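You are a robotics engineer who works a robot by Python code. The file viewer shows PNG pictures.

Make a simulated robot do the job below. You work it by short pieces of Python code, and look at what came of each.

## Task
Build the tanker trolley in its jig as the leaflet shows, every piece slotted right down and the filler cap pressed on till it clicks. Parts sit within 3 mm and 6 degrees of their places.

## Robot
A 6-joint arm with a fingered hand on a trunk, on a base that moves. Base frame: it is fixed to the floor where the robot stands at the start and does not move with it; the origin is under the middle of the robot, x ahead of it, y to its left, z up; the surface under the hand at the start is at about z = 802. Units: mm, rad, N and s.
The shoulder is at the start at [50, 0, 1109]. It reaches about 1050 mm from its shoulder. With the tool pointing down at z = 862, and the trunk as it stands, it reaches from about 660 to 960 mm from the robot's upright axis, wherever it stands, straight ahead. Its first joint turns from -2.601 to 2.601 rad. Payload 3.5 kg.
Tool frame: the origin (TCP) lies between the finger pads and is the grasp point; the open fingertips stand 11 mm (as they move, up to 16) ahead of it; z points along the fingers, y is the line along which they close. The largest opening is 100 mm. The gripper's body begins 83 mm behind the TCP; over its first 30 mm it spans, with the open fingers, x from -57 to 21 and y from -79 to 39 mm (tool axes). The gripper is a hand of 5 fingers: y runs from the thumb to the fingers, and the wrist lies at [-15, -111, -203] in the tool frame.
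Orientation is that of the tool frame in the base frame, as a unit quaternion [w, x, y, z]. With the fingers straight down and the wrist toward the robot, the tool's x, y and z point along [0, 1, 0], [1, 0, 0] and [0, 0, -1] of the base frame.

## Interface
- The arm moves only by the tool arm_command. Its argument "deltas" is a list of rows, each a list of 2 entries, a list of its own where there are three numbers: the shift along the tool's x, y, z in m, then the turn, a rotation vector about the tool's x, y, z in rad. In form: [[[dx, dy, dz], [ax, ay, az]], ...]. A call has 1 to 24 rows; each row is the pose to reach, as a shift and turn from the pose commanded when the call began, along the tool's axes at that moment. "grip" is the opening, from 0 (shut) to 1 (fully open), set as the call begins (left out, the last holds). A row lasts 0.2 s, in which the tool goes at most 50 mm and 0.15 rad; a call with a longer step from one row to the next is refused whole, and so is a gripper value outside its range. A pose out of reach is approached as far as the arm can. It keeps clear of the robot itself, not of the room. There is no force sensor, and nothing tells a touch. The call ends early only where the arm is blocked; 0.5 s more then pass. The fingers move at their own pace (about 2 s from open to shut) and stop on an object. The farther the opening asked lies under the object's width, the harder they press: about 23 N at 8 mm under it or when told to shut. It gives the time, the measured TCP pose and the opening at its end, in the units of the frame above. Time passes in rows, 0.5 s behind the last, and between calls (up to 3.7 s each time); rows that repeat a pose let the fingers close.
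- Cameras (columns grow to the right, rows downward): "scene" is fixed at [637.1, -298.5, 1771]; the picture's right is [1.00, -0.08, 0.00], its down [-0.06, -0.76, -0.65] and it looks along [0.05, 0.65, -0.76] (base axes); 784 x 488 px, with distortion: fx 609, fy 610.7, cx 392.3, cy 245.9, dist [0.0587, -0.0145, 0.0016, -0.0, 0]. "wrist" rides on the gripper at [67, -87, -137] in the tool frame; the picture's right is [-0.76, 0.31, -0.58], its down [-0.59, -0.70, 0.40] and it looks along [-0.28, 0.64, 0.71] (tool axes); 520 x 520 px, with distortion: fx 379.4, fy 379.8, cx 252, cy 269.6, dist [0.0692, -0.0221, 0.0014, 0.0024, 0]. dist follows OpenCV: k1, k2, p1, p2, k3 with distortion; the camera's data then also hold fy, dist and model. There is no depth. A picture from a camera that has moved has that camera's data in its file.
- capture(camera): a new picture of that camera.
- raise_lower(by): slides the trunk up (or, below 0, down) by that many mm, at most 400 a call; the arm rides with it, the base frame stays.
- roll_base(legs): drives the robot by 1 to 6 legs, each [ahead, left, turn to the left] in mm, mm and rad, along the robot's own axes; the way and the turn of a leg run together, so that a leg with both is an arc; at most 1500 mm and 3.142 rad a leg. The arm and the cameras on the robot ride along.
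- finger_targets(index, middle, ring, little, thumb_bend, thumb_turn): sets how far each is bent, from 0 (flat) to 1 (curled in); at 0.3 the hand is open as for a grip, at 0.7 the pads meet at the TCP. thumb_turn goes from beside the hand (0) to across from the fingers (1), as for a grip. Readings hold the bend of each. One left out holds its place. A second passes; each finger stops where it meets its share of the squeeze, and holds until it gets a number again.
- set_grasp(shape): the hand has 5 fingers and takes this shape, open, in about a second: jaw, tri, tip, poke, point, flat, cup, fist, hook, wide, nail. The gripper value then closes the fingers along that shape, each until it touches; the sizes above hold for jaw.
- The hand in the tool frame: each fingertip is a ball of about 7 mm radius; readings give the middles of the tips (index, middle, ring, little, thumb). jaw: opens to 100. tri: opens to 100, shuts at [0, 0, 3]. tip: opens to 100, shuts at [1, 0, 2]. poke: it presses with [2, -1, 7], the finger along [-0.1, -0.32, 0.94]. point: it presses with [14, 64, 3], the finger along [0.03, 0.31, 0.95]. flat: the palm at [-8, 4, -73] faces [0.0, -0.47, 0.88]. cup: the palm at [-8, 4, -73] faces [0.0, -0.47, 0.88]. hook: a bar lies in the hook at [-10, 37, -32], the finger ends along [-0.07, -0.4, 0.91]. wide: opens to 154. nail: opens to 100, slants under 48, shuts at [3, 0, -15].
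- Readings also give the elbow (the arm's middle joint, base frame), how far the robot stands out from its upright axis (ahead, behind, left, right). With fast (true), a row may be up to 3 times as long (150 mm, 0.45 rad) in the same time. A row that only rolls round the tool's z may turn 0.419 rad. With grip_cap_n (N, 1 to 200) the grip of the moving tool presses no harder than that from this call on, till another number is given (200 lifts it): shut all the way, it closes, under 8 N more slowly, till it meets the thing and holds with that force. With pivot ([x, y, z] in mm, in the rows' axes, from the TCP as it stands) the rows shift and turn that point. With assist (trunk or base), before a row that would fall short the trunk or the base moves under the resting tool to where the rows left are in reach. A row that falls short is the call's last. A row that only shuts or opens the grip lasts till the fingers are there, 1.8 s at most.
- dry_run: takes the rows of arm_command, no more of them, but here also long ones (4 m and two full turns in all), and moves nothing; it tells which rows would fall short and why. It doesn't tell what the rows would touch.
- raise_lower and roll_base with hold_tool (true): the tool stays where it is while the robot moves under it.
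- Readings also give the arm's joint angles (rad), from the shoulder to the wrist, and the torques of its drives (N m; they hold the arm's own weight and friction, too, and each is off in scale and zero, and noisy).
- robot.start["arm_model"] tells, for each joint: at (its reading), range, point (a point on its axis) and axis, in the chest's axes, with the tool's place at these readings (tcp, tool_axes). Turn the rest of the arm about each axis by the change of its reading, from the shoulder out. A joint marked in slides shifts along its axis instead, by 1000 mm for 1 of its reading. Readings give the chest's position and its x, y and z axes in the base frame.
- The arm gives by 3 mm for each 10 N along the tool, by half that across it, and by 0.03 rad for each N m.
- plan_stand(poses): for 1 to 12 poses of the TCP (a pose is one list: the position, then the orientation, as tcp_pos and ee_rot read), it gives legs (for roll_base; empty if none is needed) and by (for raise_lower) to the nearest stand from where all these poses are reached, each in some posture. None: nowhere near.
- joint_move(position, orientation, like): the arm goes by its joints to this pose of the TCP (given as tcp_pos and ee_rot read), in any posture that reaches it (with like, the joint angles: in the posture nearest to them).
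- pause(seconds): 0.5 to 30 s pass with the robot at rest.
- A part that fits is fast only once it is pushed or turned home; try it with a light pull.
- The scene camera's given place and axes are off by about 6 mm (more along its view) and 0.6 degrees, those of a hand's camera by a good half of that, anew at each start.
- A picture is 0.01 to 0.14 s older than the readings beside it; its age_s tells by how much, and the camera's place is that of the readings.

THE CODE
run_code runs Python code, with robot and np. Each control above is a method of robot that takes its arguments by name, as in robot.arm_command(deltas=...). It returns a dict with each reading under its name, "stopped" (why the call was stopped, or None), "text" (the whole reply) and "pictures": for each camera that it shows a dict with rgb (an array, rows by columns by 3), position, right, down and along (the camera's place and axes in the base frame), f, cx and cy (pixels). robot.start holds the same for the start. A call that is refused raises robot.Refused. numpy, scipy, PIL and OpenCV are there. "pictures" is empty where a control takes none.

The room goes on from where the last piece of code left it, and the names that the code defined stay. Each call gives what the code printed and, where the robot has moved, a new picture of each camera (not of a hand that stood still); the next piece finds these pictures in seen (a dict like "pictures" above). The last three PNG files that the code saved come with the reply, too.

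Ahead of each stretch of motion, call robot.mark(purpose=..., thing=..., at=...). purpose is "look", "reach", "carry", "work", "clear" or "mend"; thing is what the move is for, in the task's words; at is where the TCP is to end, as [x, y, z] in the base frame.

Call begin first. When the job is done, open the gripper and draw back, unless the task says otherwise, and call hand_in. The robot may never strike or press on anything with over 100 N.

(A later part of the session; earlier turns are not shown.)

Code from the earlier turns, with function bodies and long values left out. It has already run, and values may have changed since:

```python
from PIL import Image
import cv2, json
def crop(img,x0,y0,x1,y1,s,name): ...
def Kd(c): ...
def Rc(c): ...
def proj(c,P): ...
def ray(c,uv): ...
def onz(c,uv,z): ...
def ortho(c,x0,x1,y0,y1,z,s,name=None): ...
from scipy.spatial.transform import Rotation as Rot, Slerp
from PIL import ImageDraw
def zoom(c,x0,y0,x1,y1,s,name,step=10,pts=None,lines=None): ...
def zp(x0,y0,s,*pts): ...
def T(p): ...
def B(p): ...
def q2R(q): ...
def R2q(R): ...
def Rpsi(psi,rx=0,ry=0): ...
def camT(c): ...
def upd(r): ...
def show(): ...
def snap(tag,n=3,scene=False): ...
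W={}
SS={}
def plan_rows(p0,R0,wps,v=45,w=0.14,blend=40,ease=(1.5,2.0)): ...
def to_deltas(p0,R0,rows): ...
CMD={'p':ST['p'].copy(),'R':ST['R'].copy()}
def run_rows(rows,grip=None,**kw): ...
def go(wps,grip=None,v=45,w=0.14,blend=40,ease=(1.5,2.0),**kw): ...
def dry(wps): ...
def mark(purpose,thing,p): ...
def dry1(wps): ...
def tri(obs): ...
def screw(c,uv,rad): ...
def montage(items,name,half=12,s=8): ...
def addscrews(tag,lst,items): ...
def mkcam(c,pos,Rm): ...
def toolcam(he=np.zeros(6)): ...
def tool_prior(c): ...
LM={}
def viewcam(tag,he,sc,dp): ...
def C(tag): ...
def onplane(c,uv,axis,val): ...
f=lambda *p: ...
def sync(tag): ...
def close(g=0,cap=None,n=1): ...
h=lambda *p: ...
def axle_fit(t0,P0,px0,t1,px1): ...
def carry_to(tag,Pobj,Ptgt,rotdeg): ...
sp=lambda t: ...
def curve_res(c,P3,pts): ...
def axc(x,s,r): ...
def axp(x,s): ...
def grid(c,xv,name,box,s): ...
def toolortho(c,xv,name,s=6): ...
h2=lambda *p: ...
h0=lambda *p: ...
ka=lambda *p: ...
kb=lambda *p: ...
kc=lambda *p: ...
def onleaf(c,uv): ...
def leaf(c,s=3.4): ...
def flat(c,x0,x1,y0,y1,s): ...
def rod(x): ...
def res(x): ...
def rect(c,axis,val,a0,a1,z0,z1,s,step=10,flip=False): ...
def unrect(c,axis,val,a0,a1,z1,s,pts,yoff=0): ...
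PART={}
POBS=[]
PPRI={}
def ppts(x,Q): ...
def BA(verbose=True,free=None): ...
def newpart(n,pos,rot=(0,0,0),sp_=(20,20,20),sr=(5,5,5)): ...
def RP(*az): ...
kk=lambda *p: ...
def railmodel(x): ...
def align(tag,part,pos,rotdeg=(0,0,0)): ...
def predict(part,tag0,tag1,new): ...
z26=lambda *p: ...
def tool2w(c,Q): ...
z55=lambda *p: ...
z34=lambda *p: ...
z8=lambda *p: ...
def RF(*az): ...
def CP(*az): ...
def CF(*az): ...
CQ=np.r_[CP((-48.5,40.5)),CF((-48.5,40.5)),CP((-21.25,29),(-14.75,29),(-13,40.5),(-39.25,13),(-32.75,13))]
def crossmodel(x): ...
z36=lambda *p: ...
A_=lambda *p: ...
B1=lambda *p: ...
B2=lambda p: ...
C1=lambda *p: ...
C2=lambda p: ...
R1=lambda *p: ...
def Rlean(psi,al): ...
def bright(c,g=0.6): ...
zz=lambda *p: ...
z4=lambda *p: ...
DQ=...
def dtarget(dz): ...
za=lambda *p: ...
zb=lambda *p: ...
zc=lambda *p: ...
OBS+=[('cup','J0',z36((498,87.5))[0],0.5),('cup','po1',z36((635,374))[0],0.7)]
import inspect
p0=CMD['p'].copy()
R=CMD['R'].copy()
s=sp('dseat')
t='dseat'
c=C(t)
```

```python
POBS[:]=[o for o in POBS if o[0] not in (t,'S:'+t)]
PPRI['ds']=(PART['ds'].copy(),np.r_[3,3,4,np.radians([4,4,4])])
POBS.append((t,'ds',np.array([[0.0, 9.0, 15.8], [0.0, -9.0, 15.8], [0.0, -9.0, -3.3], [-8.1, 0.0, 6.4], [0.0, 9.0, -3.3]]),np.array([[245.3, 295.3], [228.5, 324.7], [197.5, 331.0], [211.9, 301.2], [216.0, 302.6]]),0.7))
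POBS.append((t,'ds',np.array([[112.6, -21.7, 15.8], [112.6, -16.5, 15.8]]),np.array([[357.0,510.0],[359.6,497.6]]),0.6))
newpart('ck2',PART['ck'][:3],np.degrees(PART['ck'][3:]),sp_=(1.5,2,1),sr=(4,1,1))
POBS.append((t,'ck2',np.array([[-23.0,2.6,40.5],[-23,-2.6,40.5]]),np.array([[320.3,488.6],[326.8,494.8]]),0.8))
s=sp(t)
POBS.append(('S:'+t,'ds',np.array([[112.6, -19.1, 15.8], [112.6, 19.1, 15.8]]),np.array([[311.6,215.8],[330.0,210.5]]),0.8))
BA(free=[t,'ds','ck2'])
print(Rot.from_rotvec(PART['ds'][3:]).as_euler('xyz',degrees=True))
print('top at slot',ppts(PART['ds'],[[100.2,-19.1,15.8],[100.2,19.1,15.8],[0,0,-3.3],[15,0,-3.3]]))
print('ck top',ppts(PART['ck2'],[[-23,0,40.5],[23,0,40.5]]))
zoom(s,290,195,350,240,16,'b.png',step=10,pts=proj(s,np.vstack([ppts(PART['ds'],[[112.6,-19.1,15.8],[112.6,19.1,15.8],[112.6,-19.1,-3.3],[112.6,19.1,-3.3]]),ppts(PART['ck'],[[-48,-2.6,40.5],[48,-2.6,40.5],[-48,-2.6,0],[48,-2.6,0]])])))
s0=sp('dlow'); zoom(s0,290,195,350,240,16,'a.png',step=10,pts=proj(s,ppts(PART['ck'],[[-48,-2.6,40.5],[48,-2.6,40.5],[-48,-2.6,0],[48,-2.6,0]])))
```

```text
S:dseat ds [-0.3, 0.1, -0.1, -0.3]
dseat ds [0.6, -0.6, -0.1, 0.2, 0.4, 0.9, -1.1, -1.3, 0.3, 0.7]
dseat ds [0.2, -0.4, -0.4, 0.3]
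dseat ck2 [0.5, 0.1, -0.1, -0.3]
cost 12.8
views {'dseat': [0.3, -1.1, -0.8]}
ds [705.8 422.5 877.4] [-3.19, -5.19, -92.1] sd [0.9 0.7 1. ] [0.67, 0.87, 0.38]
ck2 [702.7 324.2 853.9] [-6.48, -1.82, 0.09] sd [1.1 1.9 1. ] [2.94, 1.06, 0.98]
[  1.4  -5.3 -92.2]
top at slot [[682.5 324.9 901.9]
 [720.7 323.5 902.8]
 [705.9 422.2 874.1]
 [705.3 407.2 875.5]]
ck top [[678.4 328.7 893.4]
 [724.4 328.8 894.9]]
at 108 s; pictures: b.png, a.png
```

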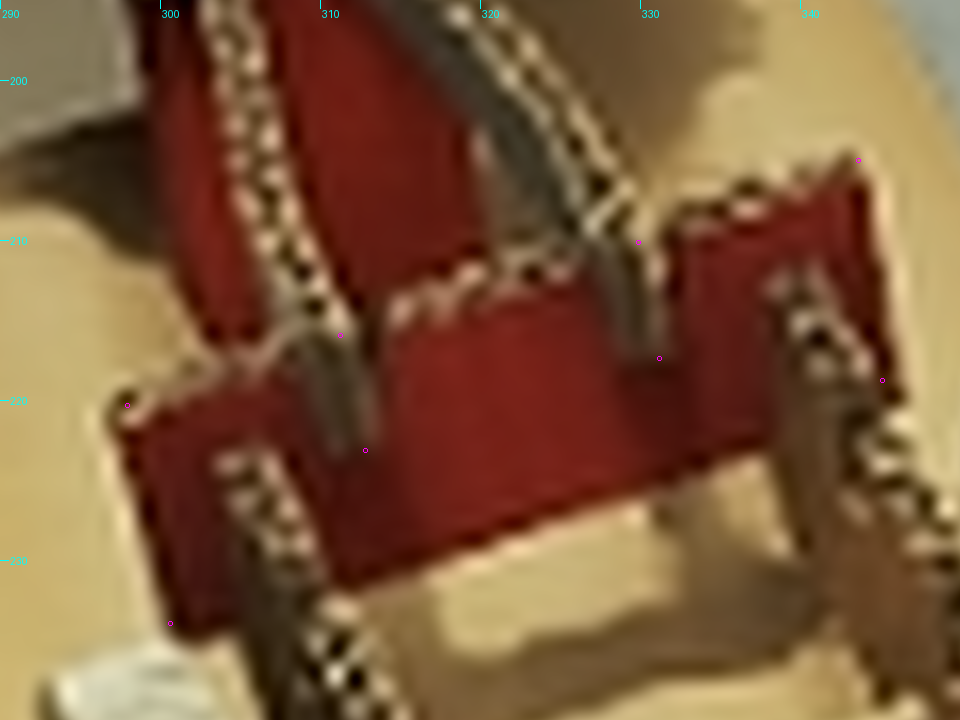

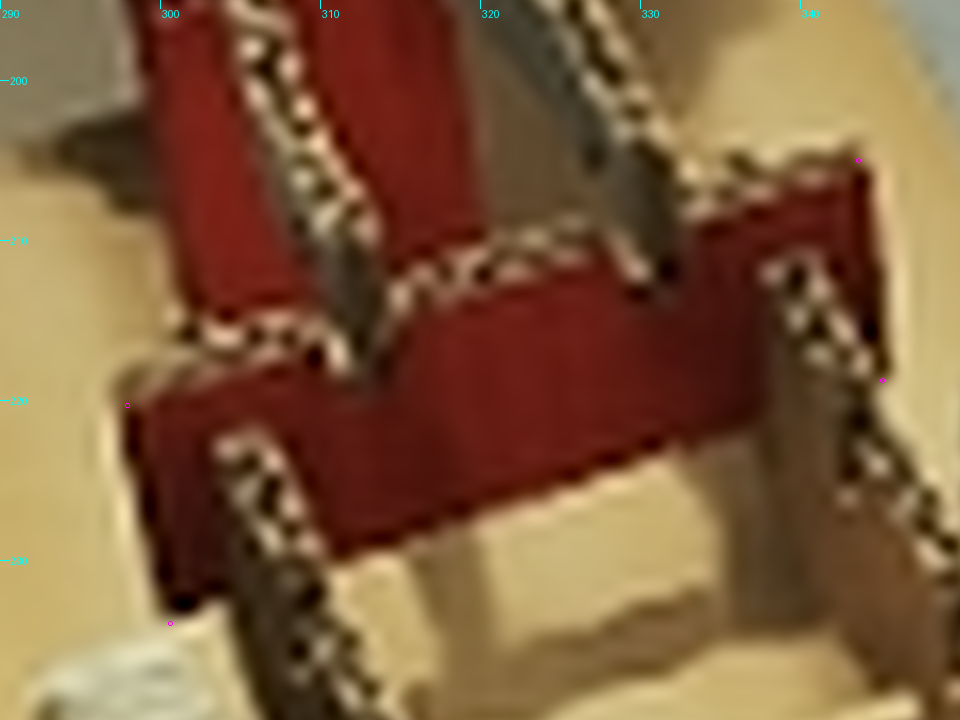

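```python
a=zoom(s0,280,190,420,340,5,None,step=10); b=zoom(s,280,190,420,340,5,None,step=10)
im=Image.new('RGB',(a.width*2,a.height)); im.paste(a,(0,0)); im.paste(b,(a.width,0)); im.save('a.png')
d=np.clip(128+2*(s['rgb'].astype(float)-s0['rgb']),0,255).astype(np.uint8); zoom(d,280,170,420,340,6,'b.png')
zoom(bright(c,0.8),330,380,520,520,5.4,'c.png',step=10)
```

```text
at 108 s; pictures: a.png, b.png, c.png
```

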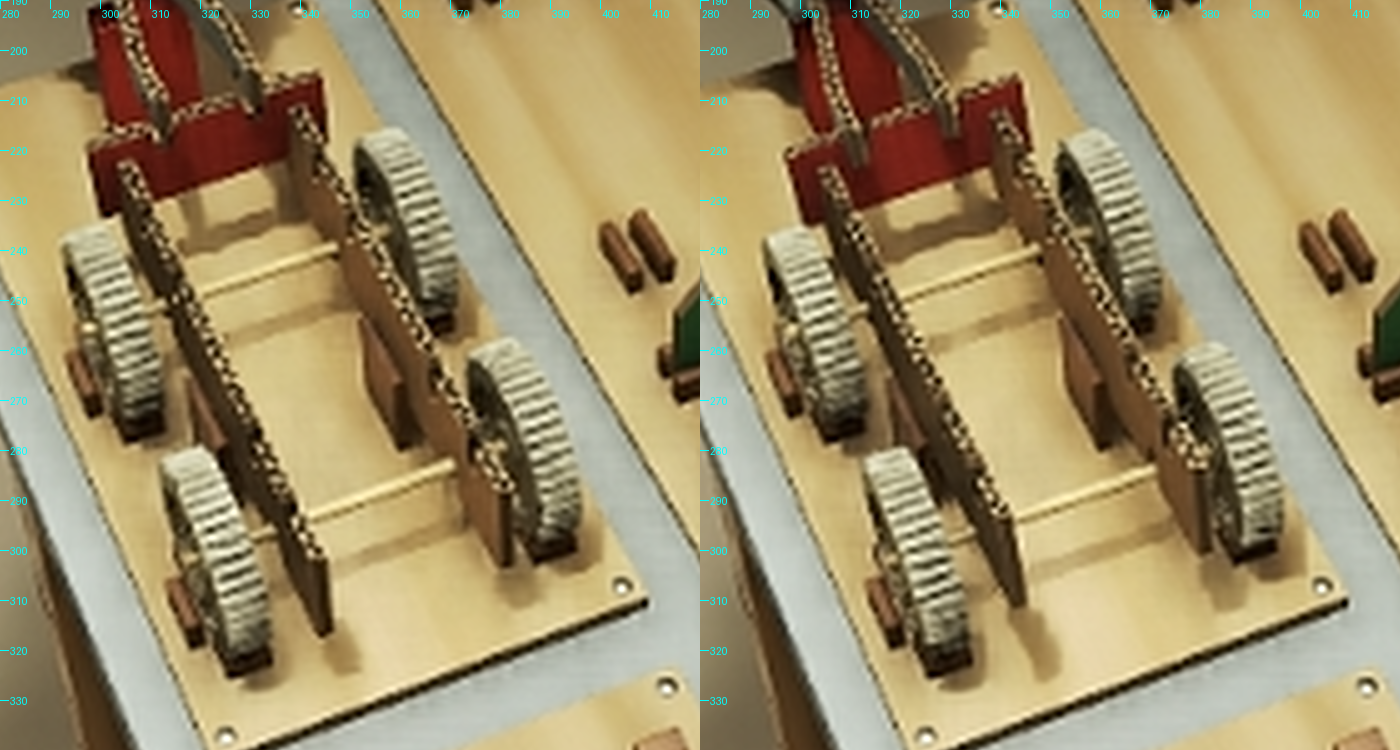

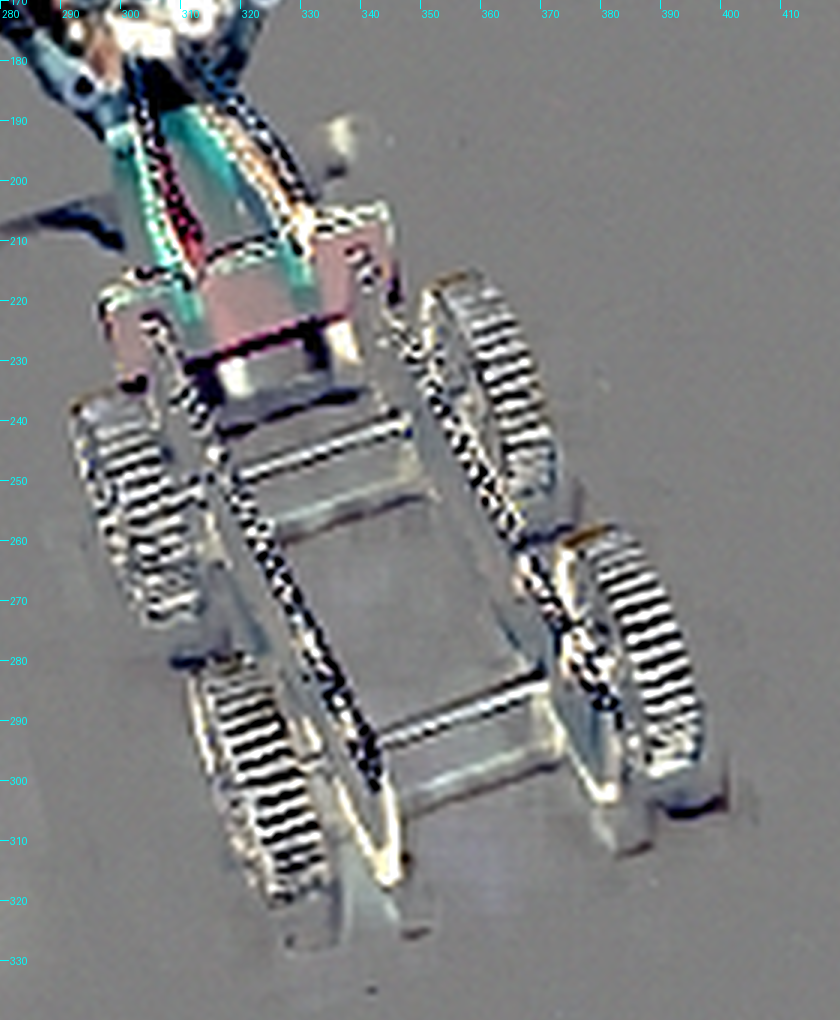

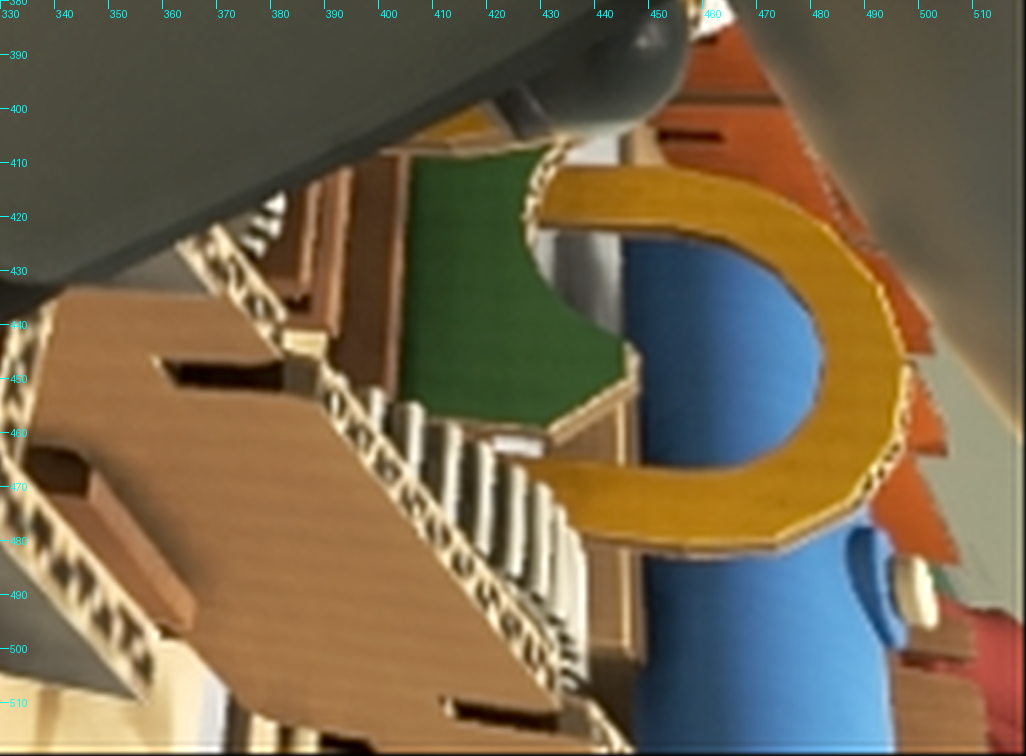

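```python
mark('mend','drawbar',CMD['p'])
r=close(0.27,n=3)
show()
t='drel'; snap(t,4,True); W[t]['sig']=(1.2,0.002)
c=C(t); zoom(bright(c,0.8),160,260,420,520,3.8,'a.png',step=20)
s=sp(t)
a=zoom(s0,280,170,420,340,5,None,step=10); b=zoom(s,280,170,420,340,5,None,step=10)
im=Image.new('RGB',(a.width*2,a.height)); im.paste(a,(0,0)); im.paste(b,(a.width,0)); im.save('b.png')
```

```text
err p [0.1 0.5 0.1] rot(deg, table axes) [-0.0, -0.09, -0.06]
tcp [704.7 407.5 891.4] psi 4.38 zaxis [0.0356, -0.3175, -0.9476] grip 27.1 tri stopped None t 109.9
  q [-0.82, 1.419, 0.0, 0.044, -0.709, -1.173, 0.838] tq [1.29, 9.56, 1.05, -3.09, -0.78, 0.1, -0.2] base [150.3, 131.1, 0.346] chest [150.9, 128.4, 1165.0]
  tips [[8.3, 20.3, 4.5], [-8.0, 20.0, 3.4], [-23.9, -17.2, -40.7], [-32.3, -16.0, -49.7], [-0.2, -21.9, 2.4]] bend [0.6, 0.59, 0.94, 0.96, 0.59, 1.0]
at 110 s; pictures: scene, wrist, a.png, b.png
```

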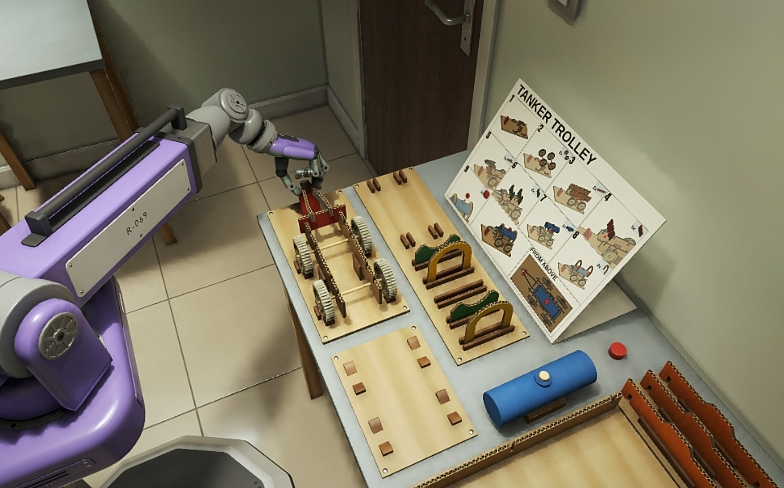

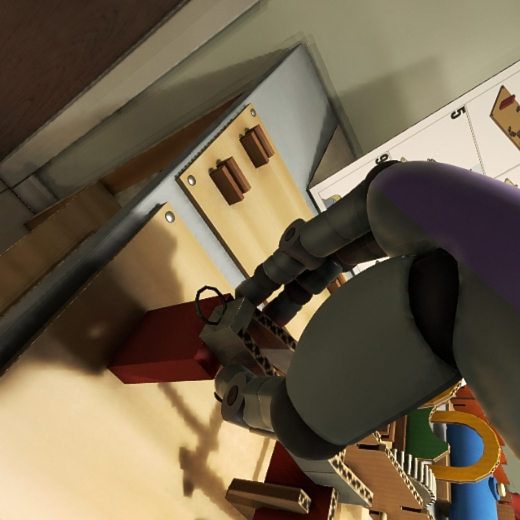

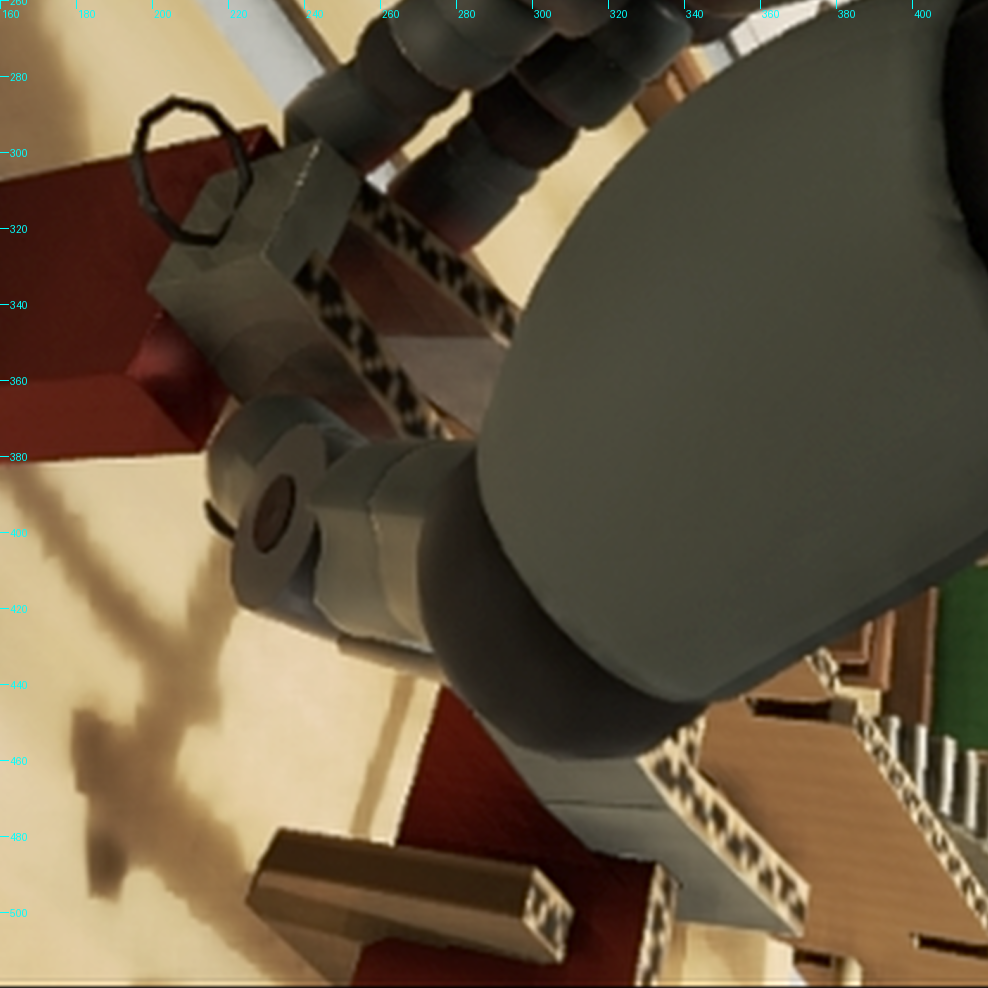

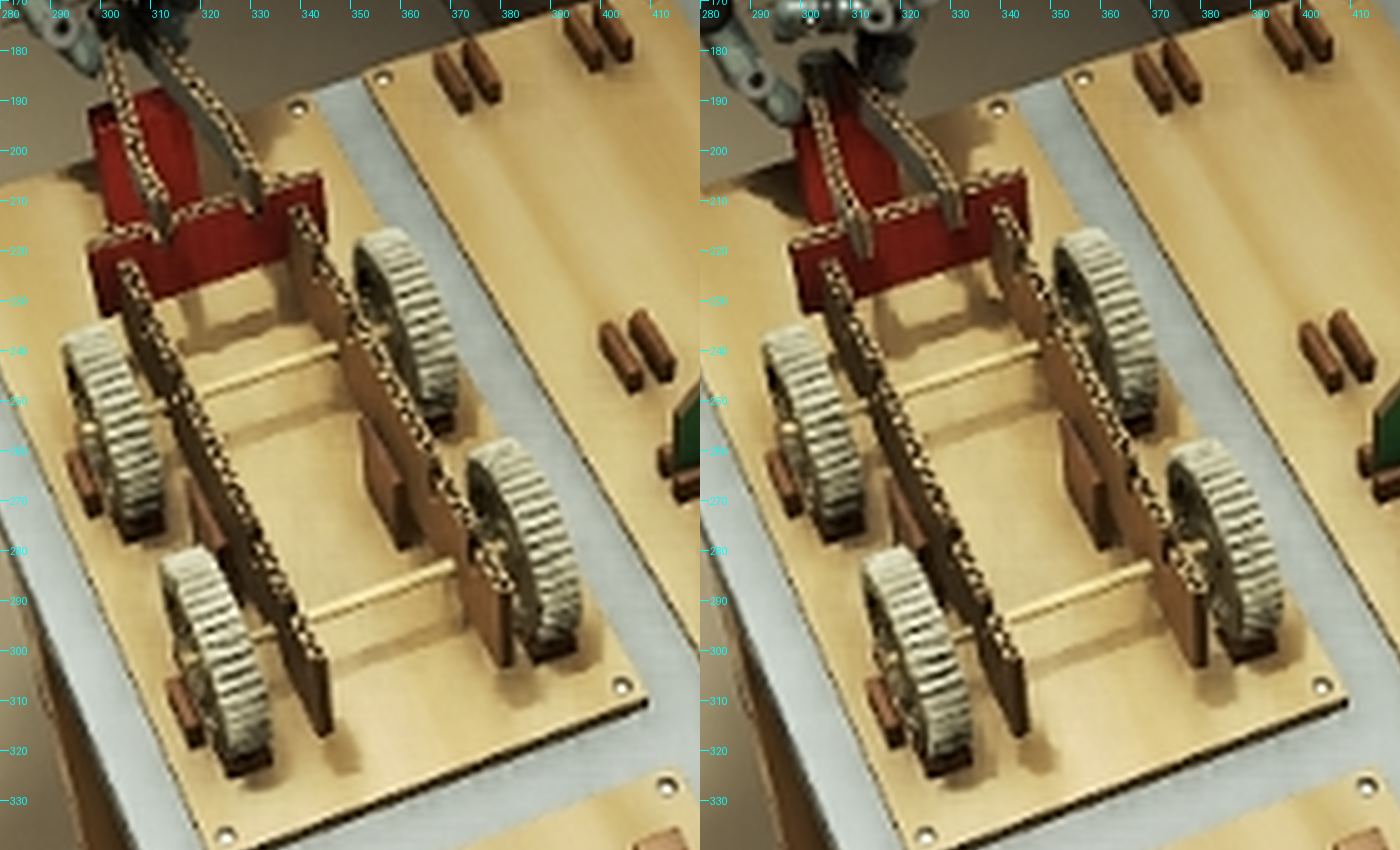

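```python
OBS[:]=[o for o in OBS if o[0]!=t]
for n in ['J1','P0','P1']:
    uv=screw(c,proj(c,[LM[n]])[0],4); OBS.append((t,n,uv,0.5)); print(n,uv)
zoom(bright(c),280,440,380,520,10,'a.png',step=10)
zoom(bright(c,0.5),180,270,280,390,8,'b.png',step=10)
zoom(s,290,175,350,240,15,'c.png',step=10)
```

```text
J1 [168.9 217.3]
P0 [191.8 181. ]
P1 [253.5 111.6]
at 110 s; pictures: a.png, b.png, c.png
```

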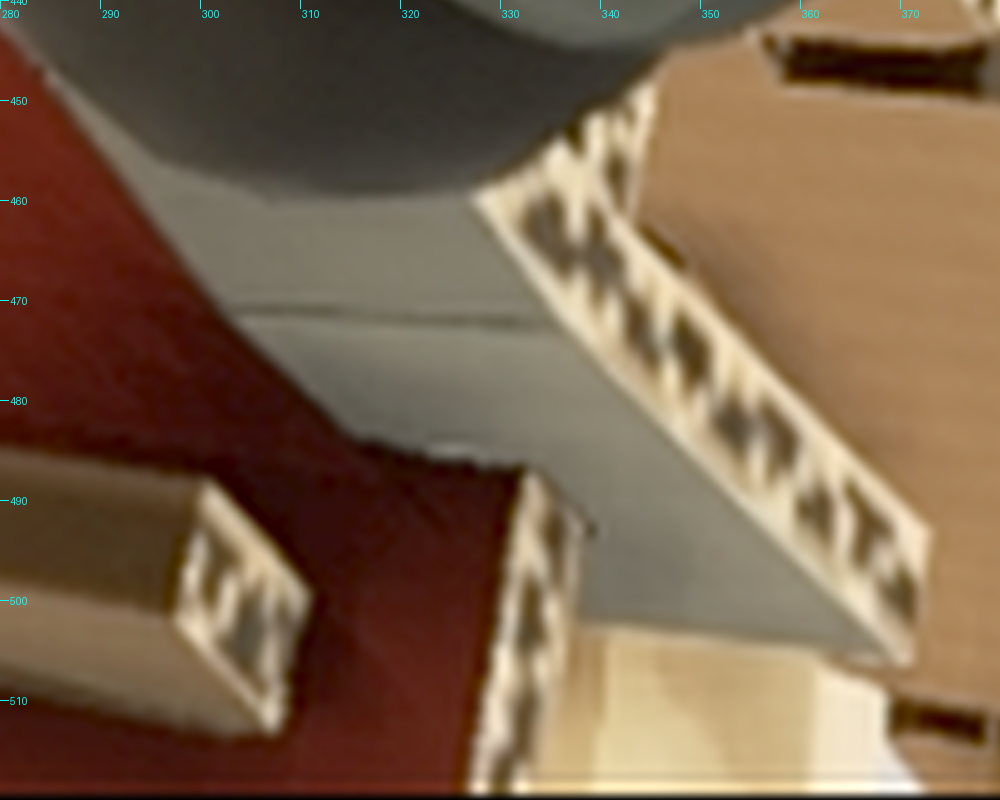

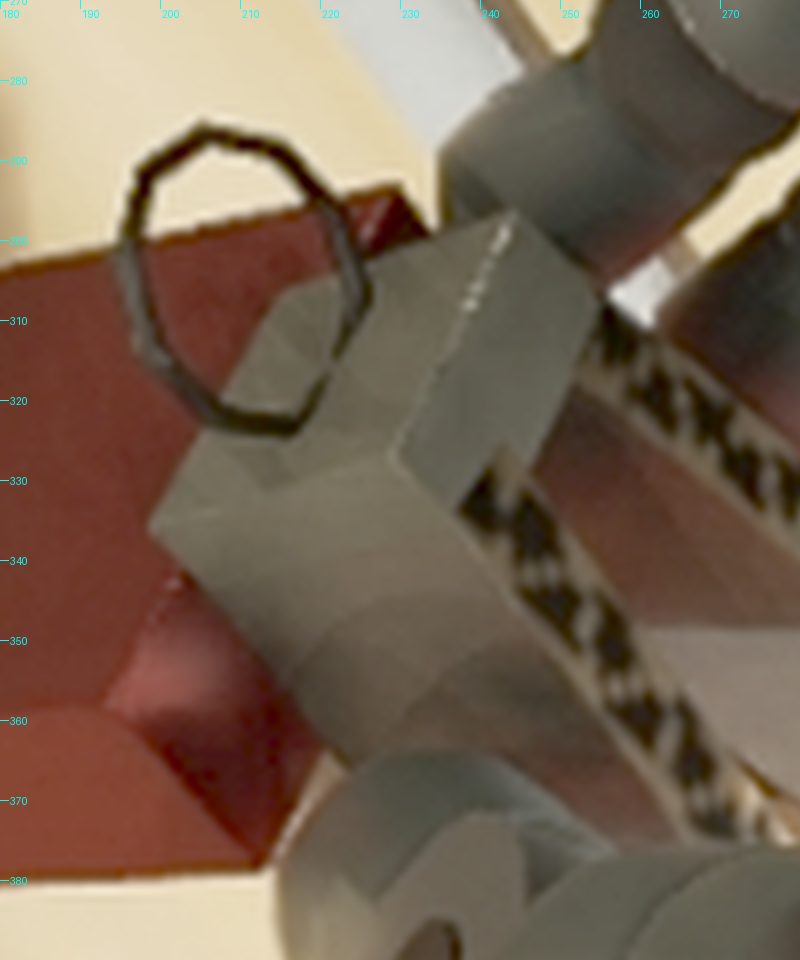

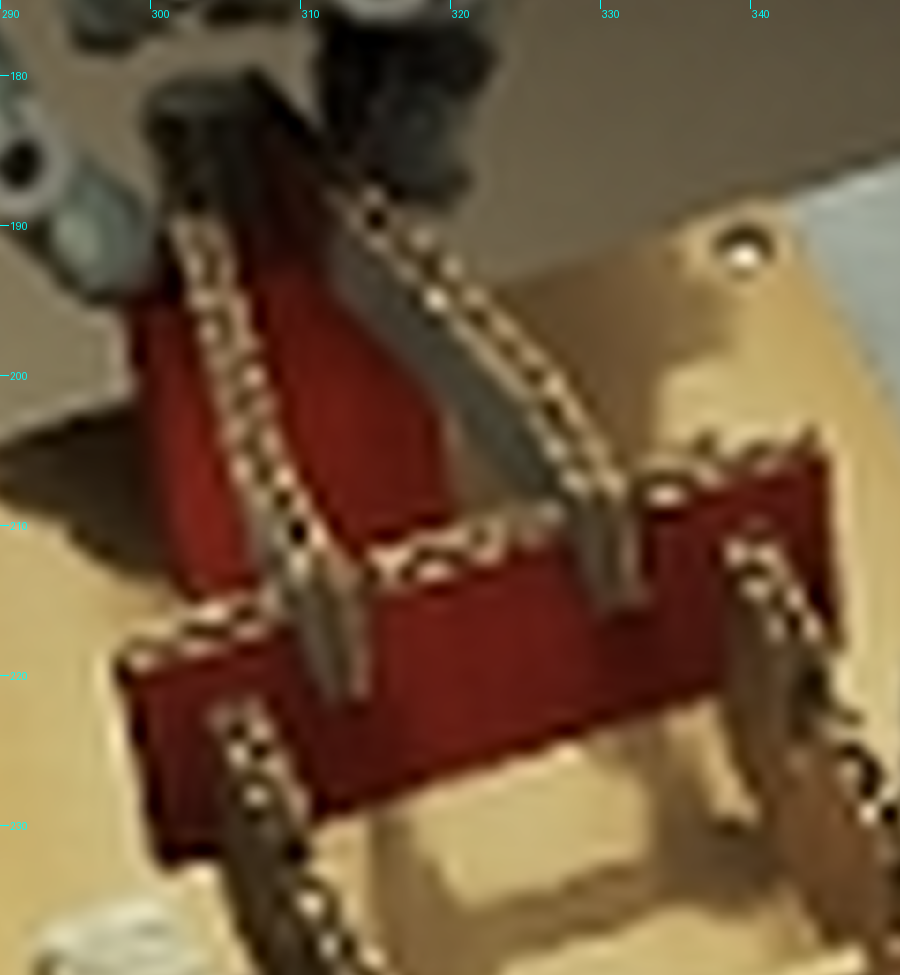

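```python
print(list(W.keys())); print(list(SS.keys())); print({k:(np.round(v[:3],1).tolist(),np.round(np.degrees(v[3:]),1).tolist()) for k,v in PART.items()})
POBS[:]=[o for o in POBS if o[0] not in (t,'S:'+t)]
newpart('dr',[705,422.5,877.6],np.degrees(Rot.from_euler('xyz',[0,-5.5,-90],degrees=True).as_rotvec()),sp_=(4,4,3),sr=(5,5,5))
POBS.append((t,'dr',np.array([[0.0, 9.0, 15.8], [0.0, -9.0, 15.8], [0.0, -9.0, -3.3], [-8.1, 0.0, 6.4], [0.0, 9.0, -3.3]]),np.array([[244.5, 295.7], [228.8, 326.8], [198.3, 335.6], [210.3, 304.6], [215.5, 306.3]]),0.7))
POBS.append((t,'dr',np.array([[112.6, -21.7, 15.8], [112.6, -16.5, 15.8],[103.4,-21.7,5.3]]),np.array([[371.2,506.3],[373.2,493.3],[339.7,493.0]]),0.6))
POBS.append(('S:'+t,'dr',np.array([[112.6, -19.1, 15.8], [112.6, 19.1, 15.8]]),np.array([[311.9,213.3],[330.7,208.0]]),0.8))
newpart('ck3',PART['ck'][:3],np.degrees(PART['ck'][3:]),sp_=(1.5,2,0.5),sr=(3,0.5,1))
POBS.append((t,'ck3',np.array([[-23.0,2.6,40.5],[-23,-2.6,40.5]]),np.array([[332.7,486.8],[338.5,492.8]]),0.8))
BA(free=[t,'dr','ck3'])
print(Rot.from_rotvec(PART['dr'][3:]).as_euler('xyz',degrees=True))
print('notch top',ppts(PART['dr'],[[100.2,-19.1,5.3],[100.2,19.1,5.3],[0,0,-3.3],[15,0,-3.3]]))
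print('ck top',ppts(PART['ck3'],[[-18,0,40.5],[18,0,40.5]]))
```

```text
['start', 's1', 's2', 'a1pre', 'scene', 'a1grip', 'a1over', 'a1set', 'a1mend', 'a1open', 'a2pre', 'a2grip', 'a2over', 'a2set', 'r1pre', 'r1grip', 'r1grip2', 'r1over', 'r1lift', 'r1over2', 'r1al', 'r1in', 'r1in2', 'r1rel', 'r1back', 'r2pre', 'r2lift', 'r2base', 'r2over', 'r2in', 'r2rel', 'cpre', 'cgrip', 'cover', 'cin', 'cup', 'dbase', 'dpre', 'ddown', 'dgrip', 'dover', 'dlow', 'dseat', 'drel']
['s1', 's2', 'a1pre', 'a1grip', 'a1over', 'a1set', 'a1mend', 'a1open', 'a2pre', 'a2grip', 'a2over', 'a2set', 'r1pre', 'r1over', 'r1over2', 'r1al', 'r1in', 'r1rel', 'r1back', 'r2pre', 'r2lift', 'r2over', 'r2in', 'cpre', 'cover', 'cin', 'dbase', 'dpre', 'dover', 'dlow', 'dseat', 'drel']
{'r1rack': ([860.6, 327.7, 806.6], [-0.1, -0.8, -0.2]), 'r2rack': ([925.3, 327.4, 806.5], [-0.1, -0.2, -0.4]), 'r1hand': ([736.2, 210.9, 865.9], [-1.5, 3.9, -11.2]), 'r1h2': ([741.8, 212.4, 857.9], [-0.3, -1.0, 1.3]), 'r1h3': ([740.1, 212.8, 835.7], [-0.5, 0.2, 1.2]), 'r1j': ([740.1, 212.7, 833.5], [-0.5, 1.2, -0.6]), 'r1x': ([739.6, 212.6, 840.0], [4.9, 4.3, -0.7]), 'r2h': ([833.7, 293.8, 912.5], [1.0, -1.9, -0.4]), 'r2hb': ([823.6, 241.1, 911.4], [1.0, -1.8, -0.3]), 'r2h2': ([667.8, 212.4, 860.0], [-0.3, 0.6, 0.3]), 'r2j': ([667.4, 212.9, 834.1], [0.0, 1.9, -0.8]), 'r2c': ([668.2, 213.2, 834.1], [-0.3, 1.0, -0.4]), 'r1c': ([740.0, 213.2, 833.9], [-0.1, 1.9, 0.0]), 'crack': ([893.3, 81.6, 806.6], [-0.2, 0.0, -0.4]), 'ch': ([706.5, 323.3, 894.5], [-0.6, -1.1, -1.3]), 'cj': ([704.7, 323.0, 855.6], [0.4, 0.6, -0.3]), 'r2d': ([668.5, 212.5, 834.1], [-0.4, 0.6, -0.1]), 'r1d': ([740.4, 212.1, 834.0], [0.0, 1.1, 0.3]), 'dtab': ([1026.0, 394.6, 803.6], [-0.0, -0.1, 0.0]), 'dg': ([1027.8, 405.9, 803.5], [-1.9, -0.1, -6.7]), 'dh': ([703.7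, 420.6, 913.0], [-0.2, -2.6, -88.0]), 'ck': ([704.8, 323.1, 855.0], [0.3, -0.8, 0.2]), 'dl': ([705.3, 422.6, 903.3], [0.2, -0.0, -90.1]), 'ds': ([705.8, 422.5, 877.4], [-3.2, -5.2, -92.1]), 'ck2': ([702.7, 324.2, 853.9], [-6.5, -1.8, 0.1])}
S:drel dr [0.1, 0.4, -0.2, -0.1]
drel dr [0.1, 0.0, -0.2, 0.3, 0.4, 0.6, -0.6, -1.4, 0.3, -0.0]
drel dr [-0.1, -0.7, -0.9, 0.4, 1.3, 0.3]
drel ck3 [0.5, 0.3, -0.6, -0.3]
cost 10.5
views {'drel': [0.3, -0.7, -0.8]}
dr [703.9 421.9 877.2] [-6.4, -6.06, -90.26] sd [0.9 0.7 0.9] [0.62, 0.8, 0.36]
ck3 [705.1 322.9 855. ] [-0.56, -0.75, 0.21] sd [0.7 1.6 0.5] [2.2, 0.48, 0.98]
[ -0.2  -7.9 -90.4]
notch top [[684.1 323.6 896.3]
 [722.3 323.3 896.2]
 [703.9 421.5 873.9]
 [703.8 406.6 876. ]]
ck top [[686.6 323.2 895.3]
 [722.6 323.3 895.8]]
at 110 s; pictures: none, as the robot has not moved
```

```python
ims=[]
for tag,part in [('cpre','crack'),('cgrip','crack'),('cover','ch'),('cin','cj'),('cup','cj')]:
    cc=C(tag); x=PART[part]
    side=1 if (cc['position'][1]>x[1]) else -1
    ims.append(rect(bright(cc,0.7),1,x[1]+side*2.6,x[0]-55,x[0]+55,x[2]+10,x[2]+50,8))
    print(tag,cc['position'],side,x[:3])
Image.fromarray(np.vstack(ims[:3])).save('a.png'); Image.fromarray(np.vstack(ims[3:])).save('b.png')
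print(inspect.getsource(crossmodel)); print(CP,CF,CQ)
```

```text
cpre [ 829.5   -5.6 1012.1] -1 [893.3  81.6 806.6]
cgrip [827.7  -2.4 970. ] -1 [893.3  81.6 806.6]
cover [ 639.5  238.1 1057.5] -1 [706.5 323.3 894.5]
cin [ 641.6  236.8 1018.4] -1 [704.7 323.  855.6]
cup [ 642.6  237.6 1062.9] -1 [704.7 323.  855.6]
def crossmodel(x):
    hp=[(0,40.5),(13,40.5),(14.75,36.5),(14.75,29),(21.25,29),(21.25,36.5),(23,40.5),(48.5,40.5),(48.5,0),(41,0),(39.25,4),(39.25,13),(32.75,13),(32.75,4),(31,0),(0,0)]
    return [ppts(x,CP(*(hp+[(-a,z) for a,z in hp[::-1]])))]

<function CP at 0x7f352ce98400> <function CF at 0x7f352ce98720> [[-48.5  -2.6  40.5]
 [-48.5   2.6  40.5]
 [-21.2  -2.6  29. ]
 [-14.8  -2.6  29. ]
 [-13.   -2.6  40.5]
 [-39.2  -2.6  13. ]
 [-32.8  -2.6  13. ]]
at 110 s; pictures: a.png, b.png
```

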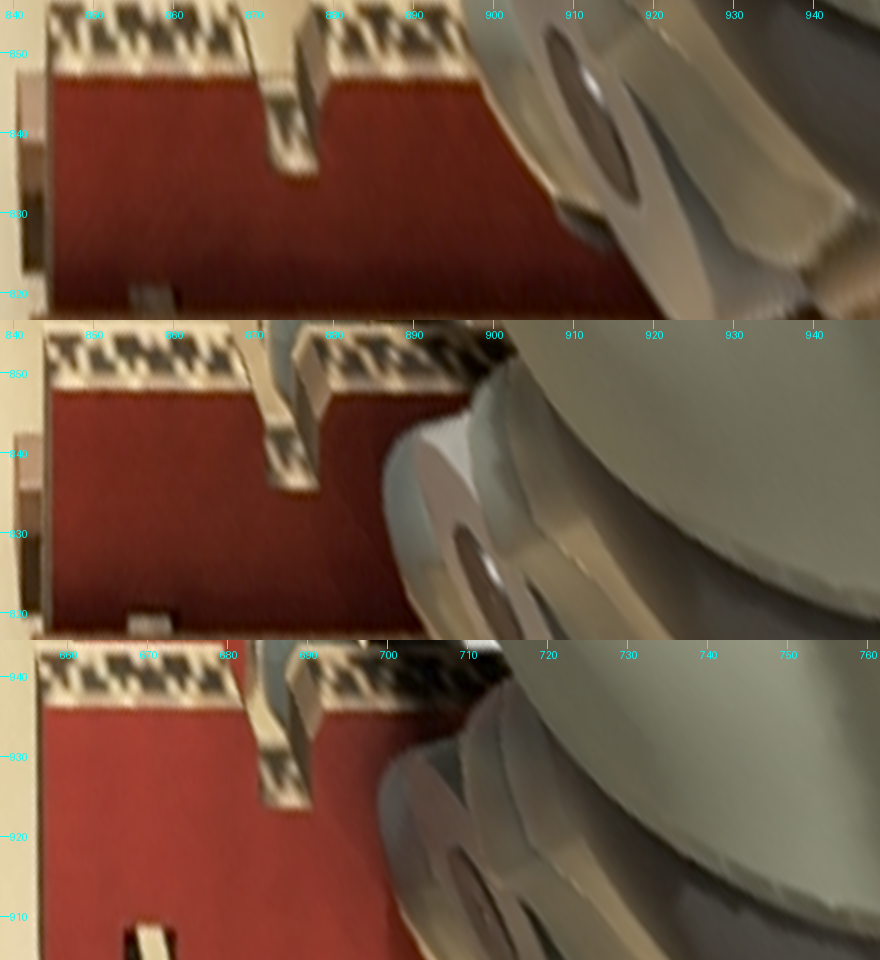

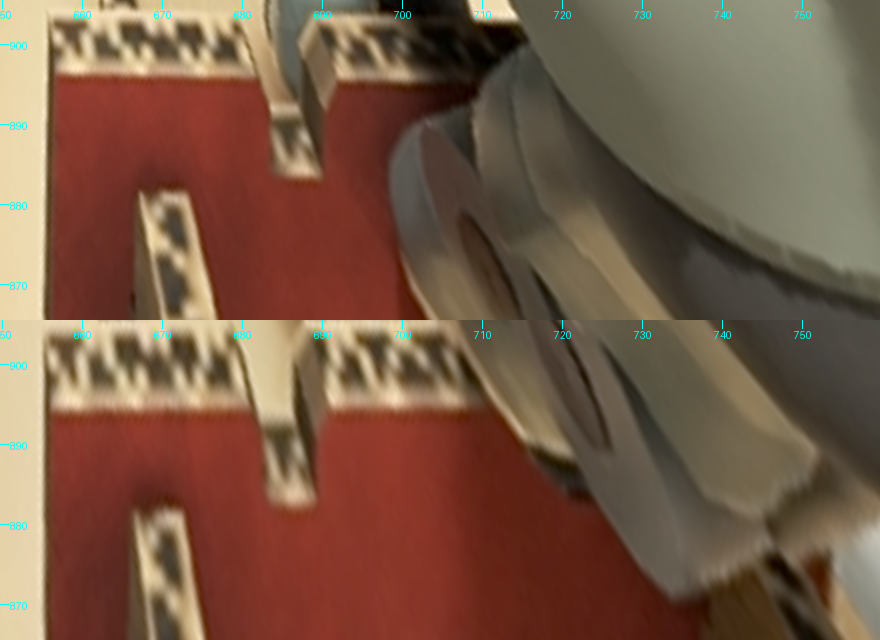

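```python
mark('mend','drawbar',CMD['p'])
r=close(0,8,n=4)
show()
t='dre'; snap(t,4,True); W[t]['sig']=(1.2,0.002)
c=C(t); s=sp(t)
for n in ['J1','P0','P1']:
    uv=screw(c,proj(c,[LM[n]])[0],4); OBS.append((t,n,uv,0.5)); print(n,uv)
zoom(bright(c),280,440,380,520,10,'a.png',step=10)
zoom(bright(c,0.5),180,270,280,390,8,'b.png',step=10)
zoom(s,290,175,350,240,15,'c.png',step=10)
```

```text
err p [0.1 0.5 0.1] rot(deg, table axes) [-0.0, -0.09, -0.06]
tcp [704.7 407.5 891.4] psi 4.38 zaxis [0.0356, -0.3175, -0.9476] grip 15.7 tri stopped None t 111.5
  q [-0.82, 1.421, 0.0, 0.044, -0.709, -1.173, 0.838] tq [1.1, 9.65, 1.2, -3.3, -0.76, 0.08, -0.21] base [150.3, 131.1, 0.346] chest [150.9, 128.4, 1165.0]
  tips [[8.7, 13.3, 4.2], [-8.4, 15.4, 4.0], [-23.2, -19.0, -48.4], [-30.1, -17.7, -57.5], [0.6, -17.9, 3.1]] bend [0.64, 0.63, 0.98, 1.0, 0.62, 1.0]
J1 [169.  217.4]
P0 [191.8 181. ]
P1 [253.5 111.6]
at 111 s; pictures: scene, wrist, a.png, b.png, c.png
```

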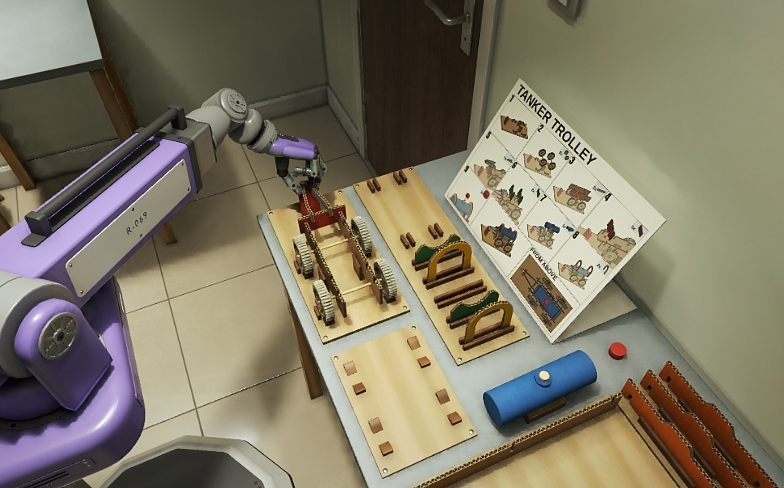

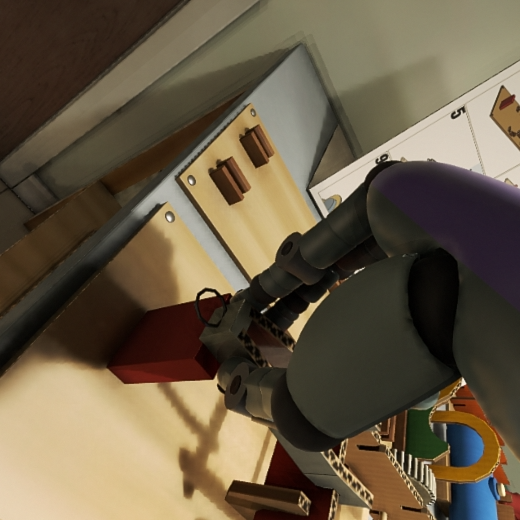

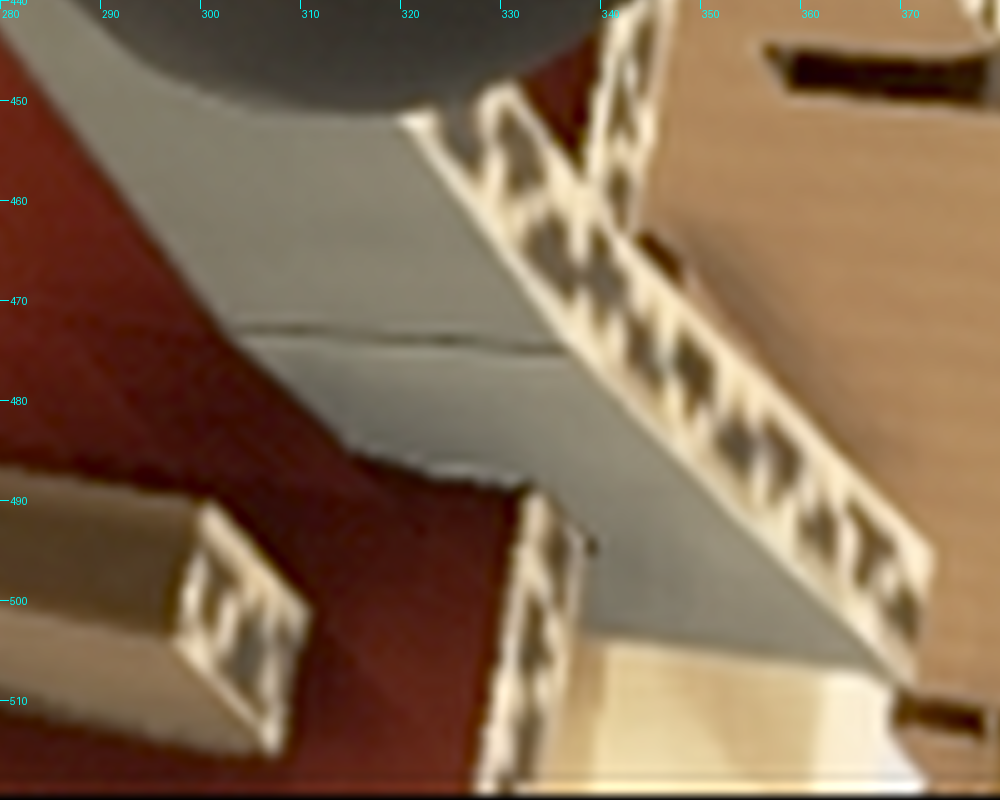

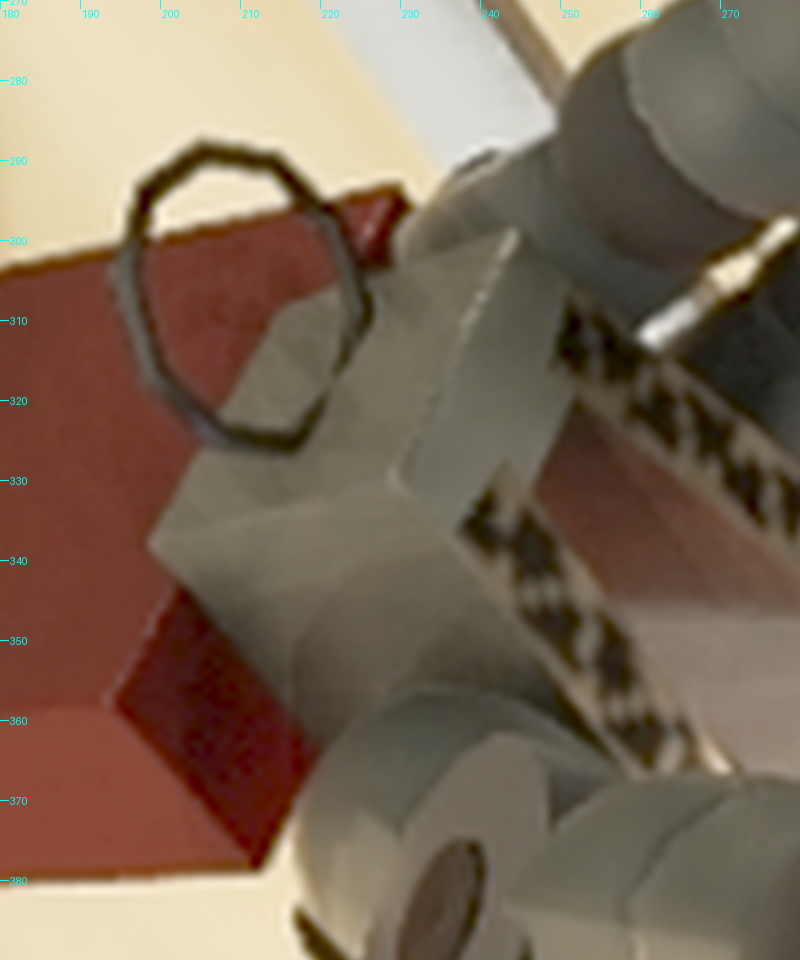

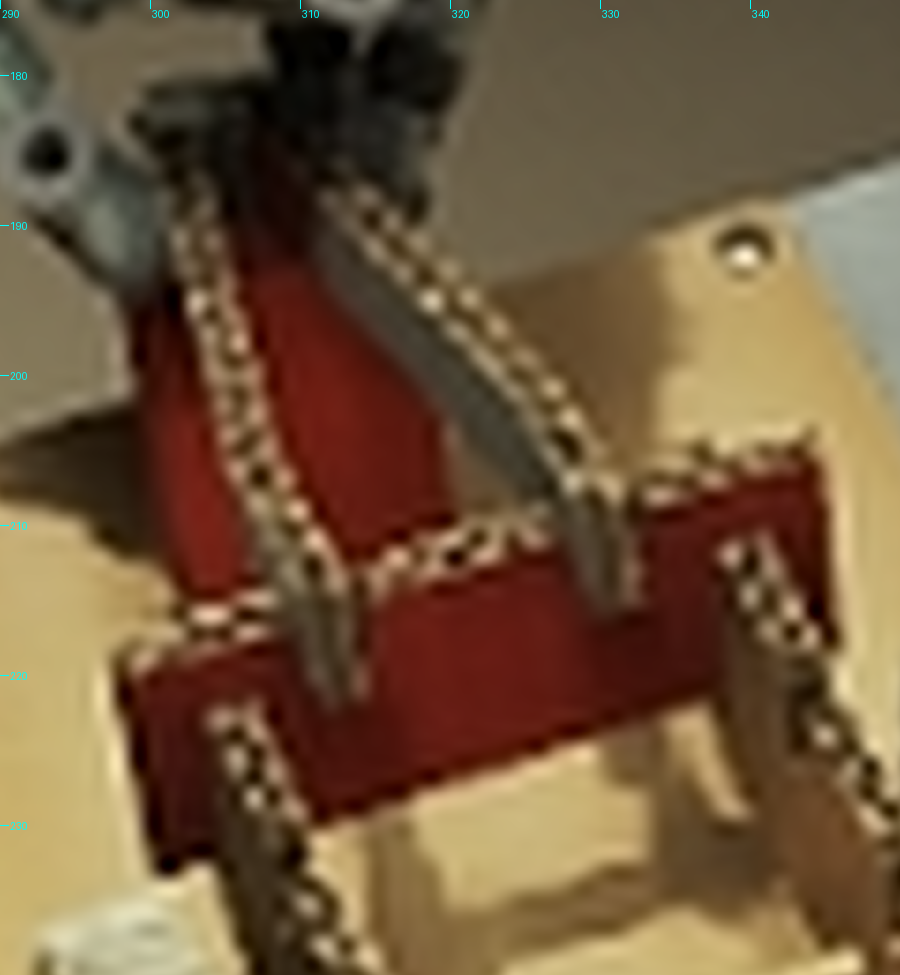

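```python
def rectz(c,z,u0,u1,v0,v1,s,step=10):
    V,U=np.meshgrid(np.linspace(v1,v0,int((v1-v0)*s),endpoint=False),np.linspace(u1,u0,int((u1-u0)*s),endpoint=False))
    P=np.c_[U.ravel(),V.ravel(),np.full(U.size,z)]
    uv=proj(c,P).astype(np.float32)
    im=Image.fromarray(cv2.remap(c['rgb'],uv[:,0].reshape(U.shape),uv[:,1].reshape(U.shape),cv2.INTER_CUBIC)); d=ImageDraw.Draw(im)
    for a in range(int(np.ceil(v0/step))*step,int(v1),step):
        x=(v1-a)*s; d.line([(x,0),(x,8)],fill=(0,255,255)); d.text((x-8,9),str(a),fill=(0,255,255))
    for u in range(int(np.ceil(u0/step))*step,int(u1),step):
        y=(u1-u)*s; d.line([(0,y),(8,y)],fill=(0,255,255)); d.text((10,y-5),str(u),fill=(0,255,255))
    return np.array(im)
for tag in ['dbase','dpre','ddown','dgrip']: 
    cc=C(tag); print(tag,cc['position'],proj(cc,ppts(PART['dtab'],DQ[:4])))
im=[zoom(C(tag),0,0,520,520,1.3,None,step=50) for tag in ['dbase','dpre','ddown','dgrip']]
Image.fromarray(np.vstack([np.hstack(im[:2]),np.hstack(im[2:])])).save('a.png')
```

```text
dbase [ 748.4  354.5 1063.3] [[376.7 590. ]
 [374.4 624. ]
 [475.6 630.5]
 [479.3 699. ]]
dpre [923.7 319.1 959. ] [[188.3 339.2]
 [171.9 372. ]
 [299.5 429. ]
 [285.1 494.2]]
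ddown [936.3 317.  916. ] [[240.3 308.9]
 [225.  345.8]
 [350.3 419.9]
 [340.5 493.6]]
dgrip [936.2 317.1 916.2] [[240.1 309.5]
 [224.7 346.4]
 [350.  420.2]
 [340.3 494. ]]
at 111 s; pictures: a.png
```

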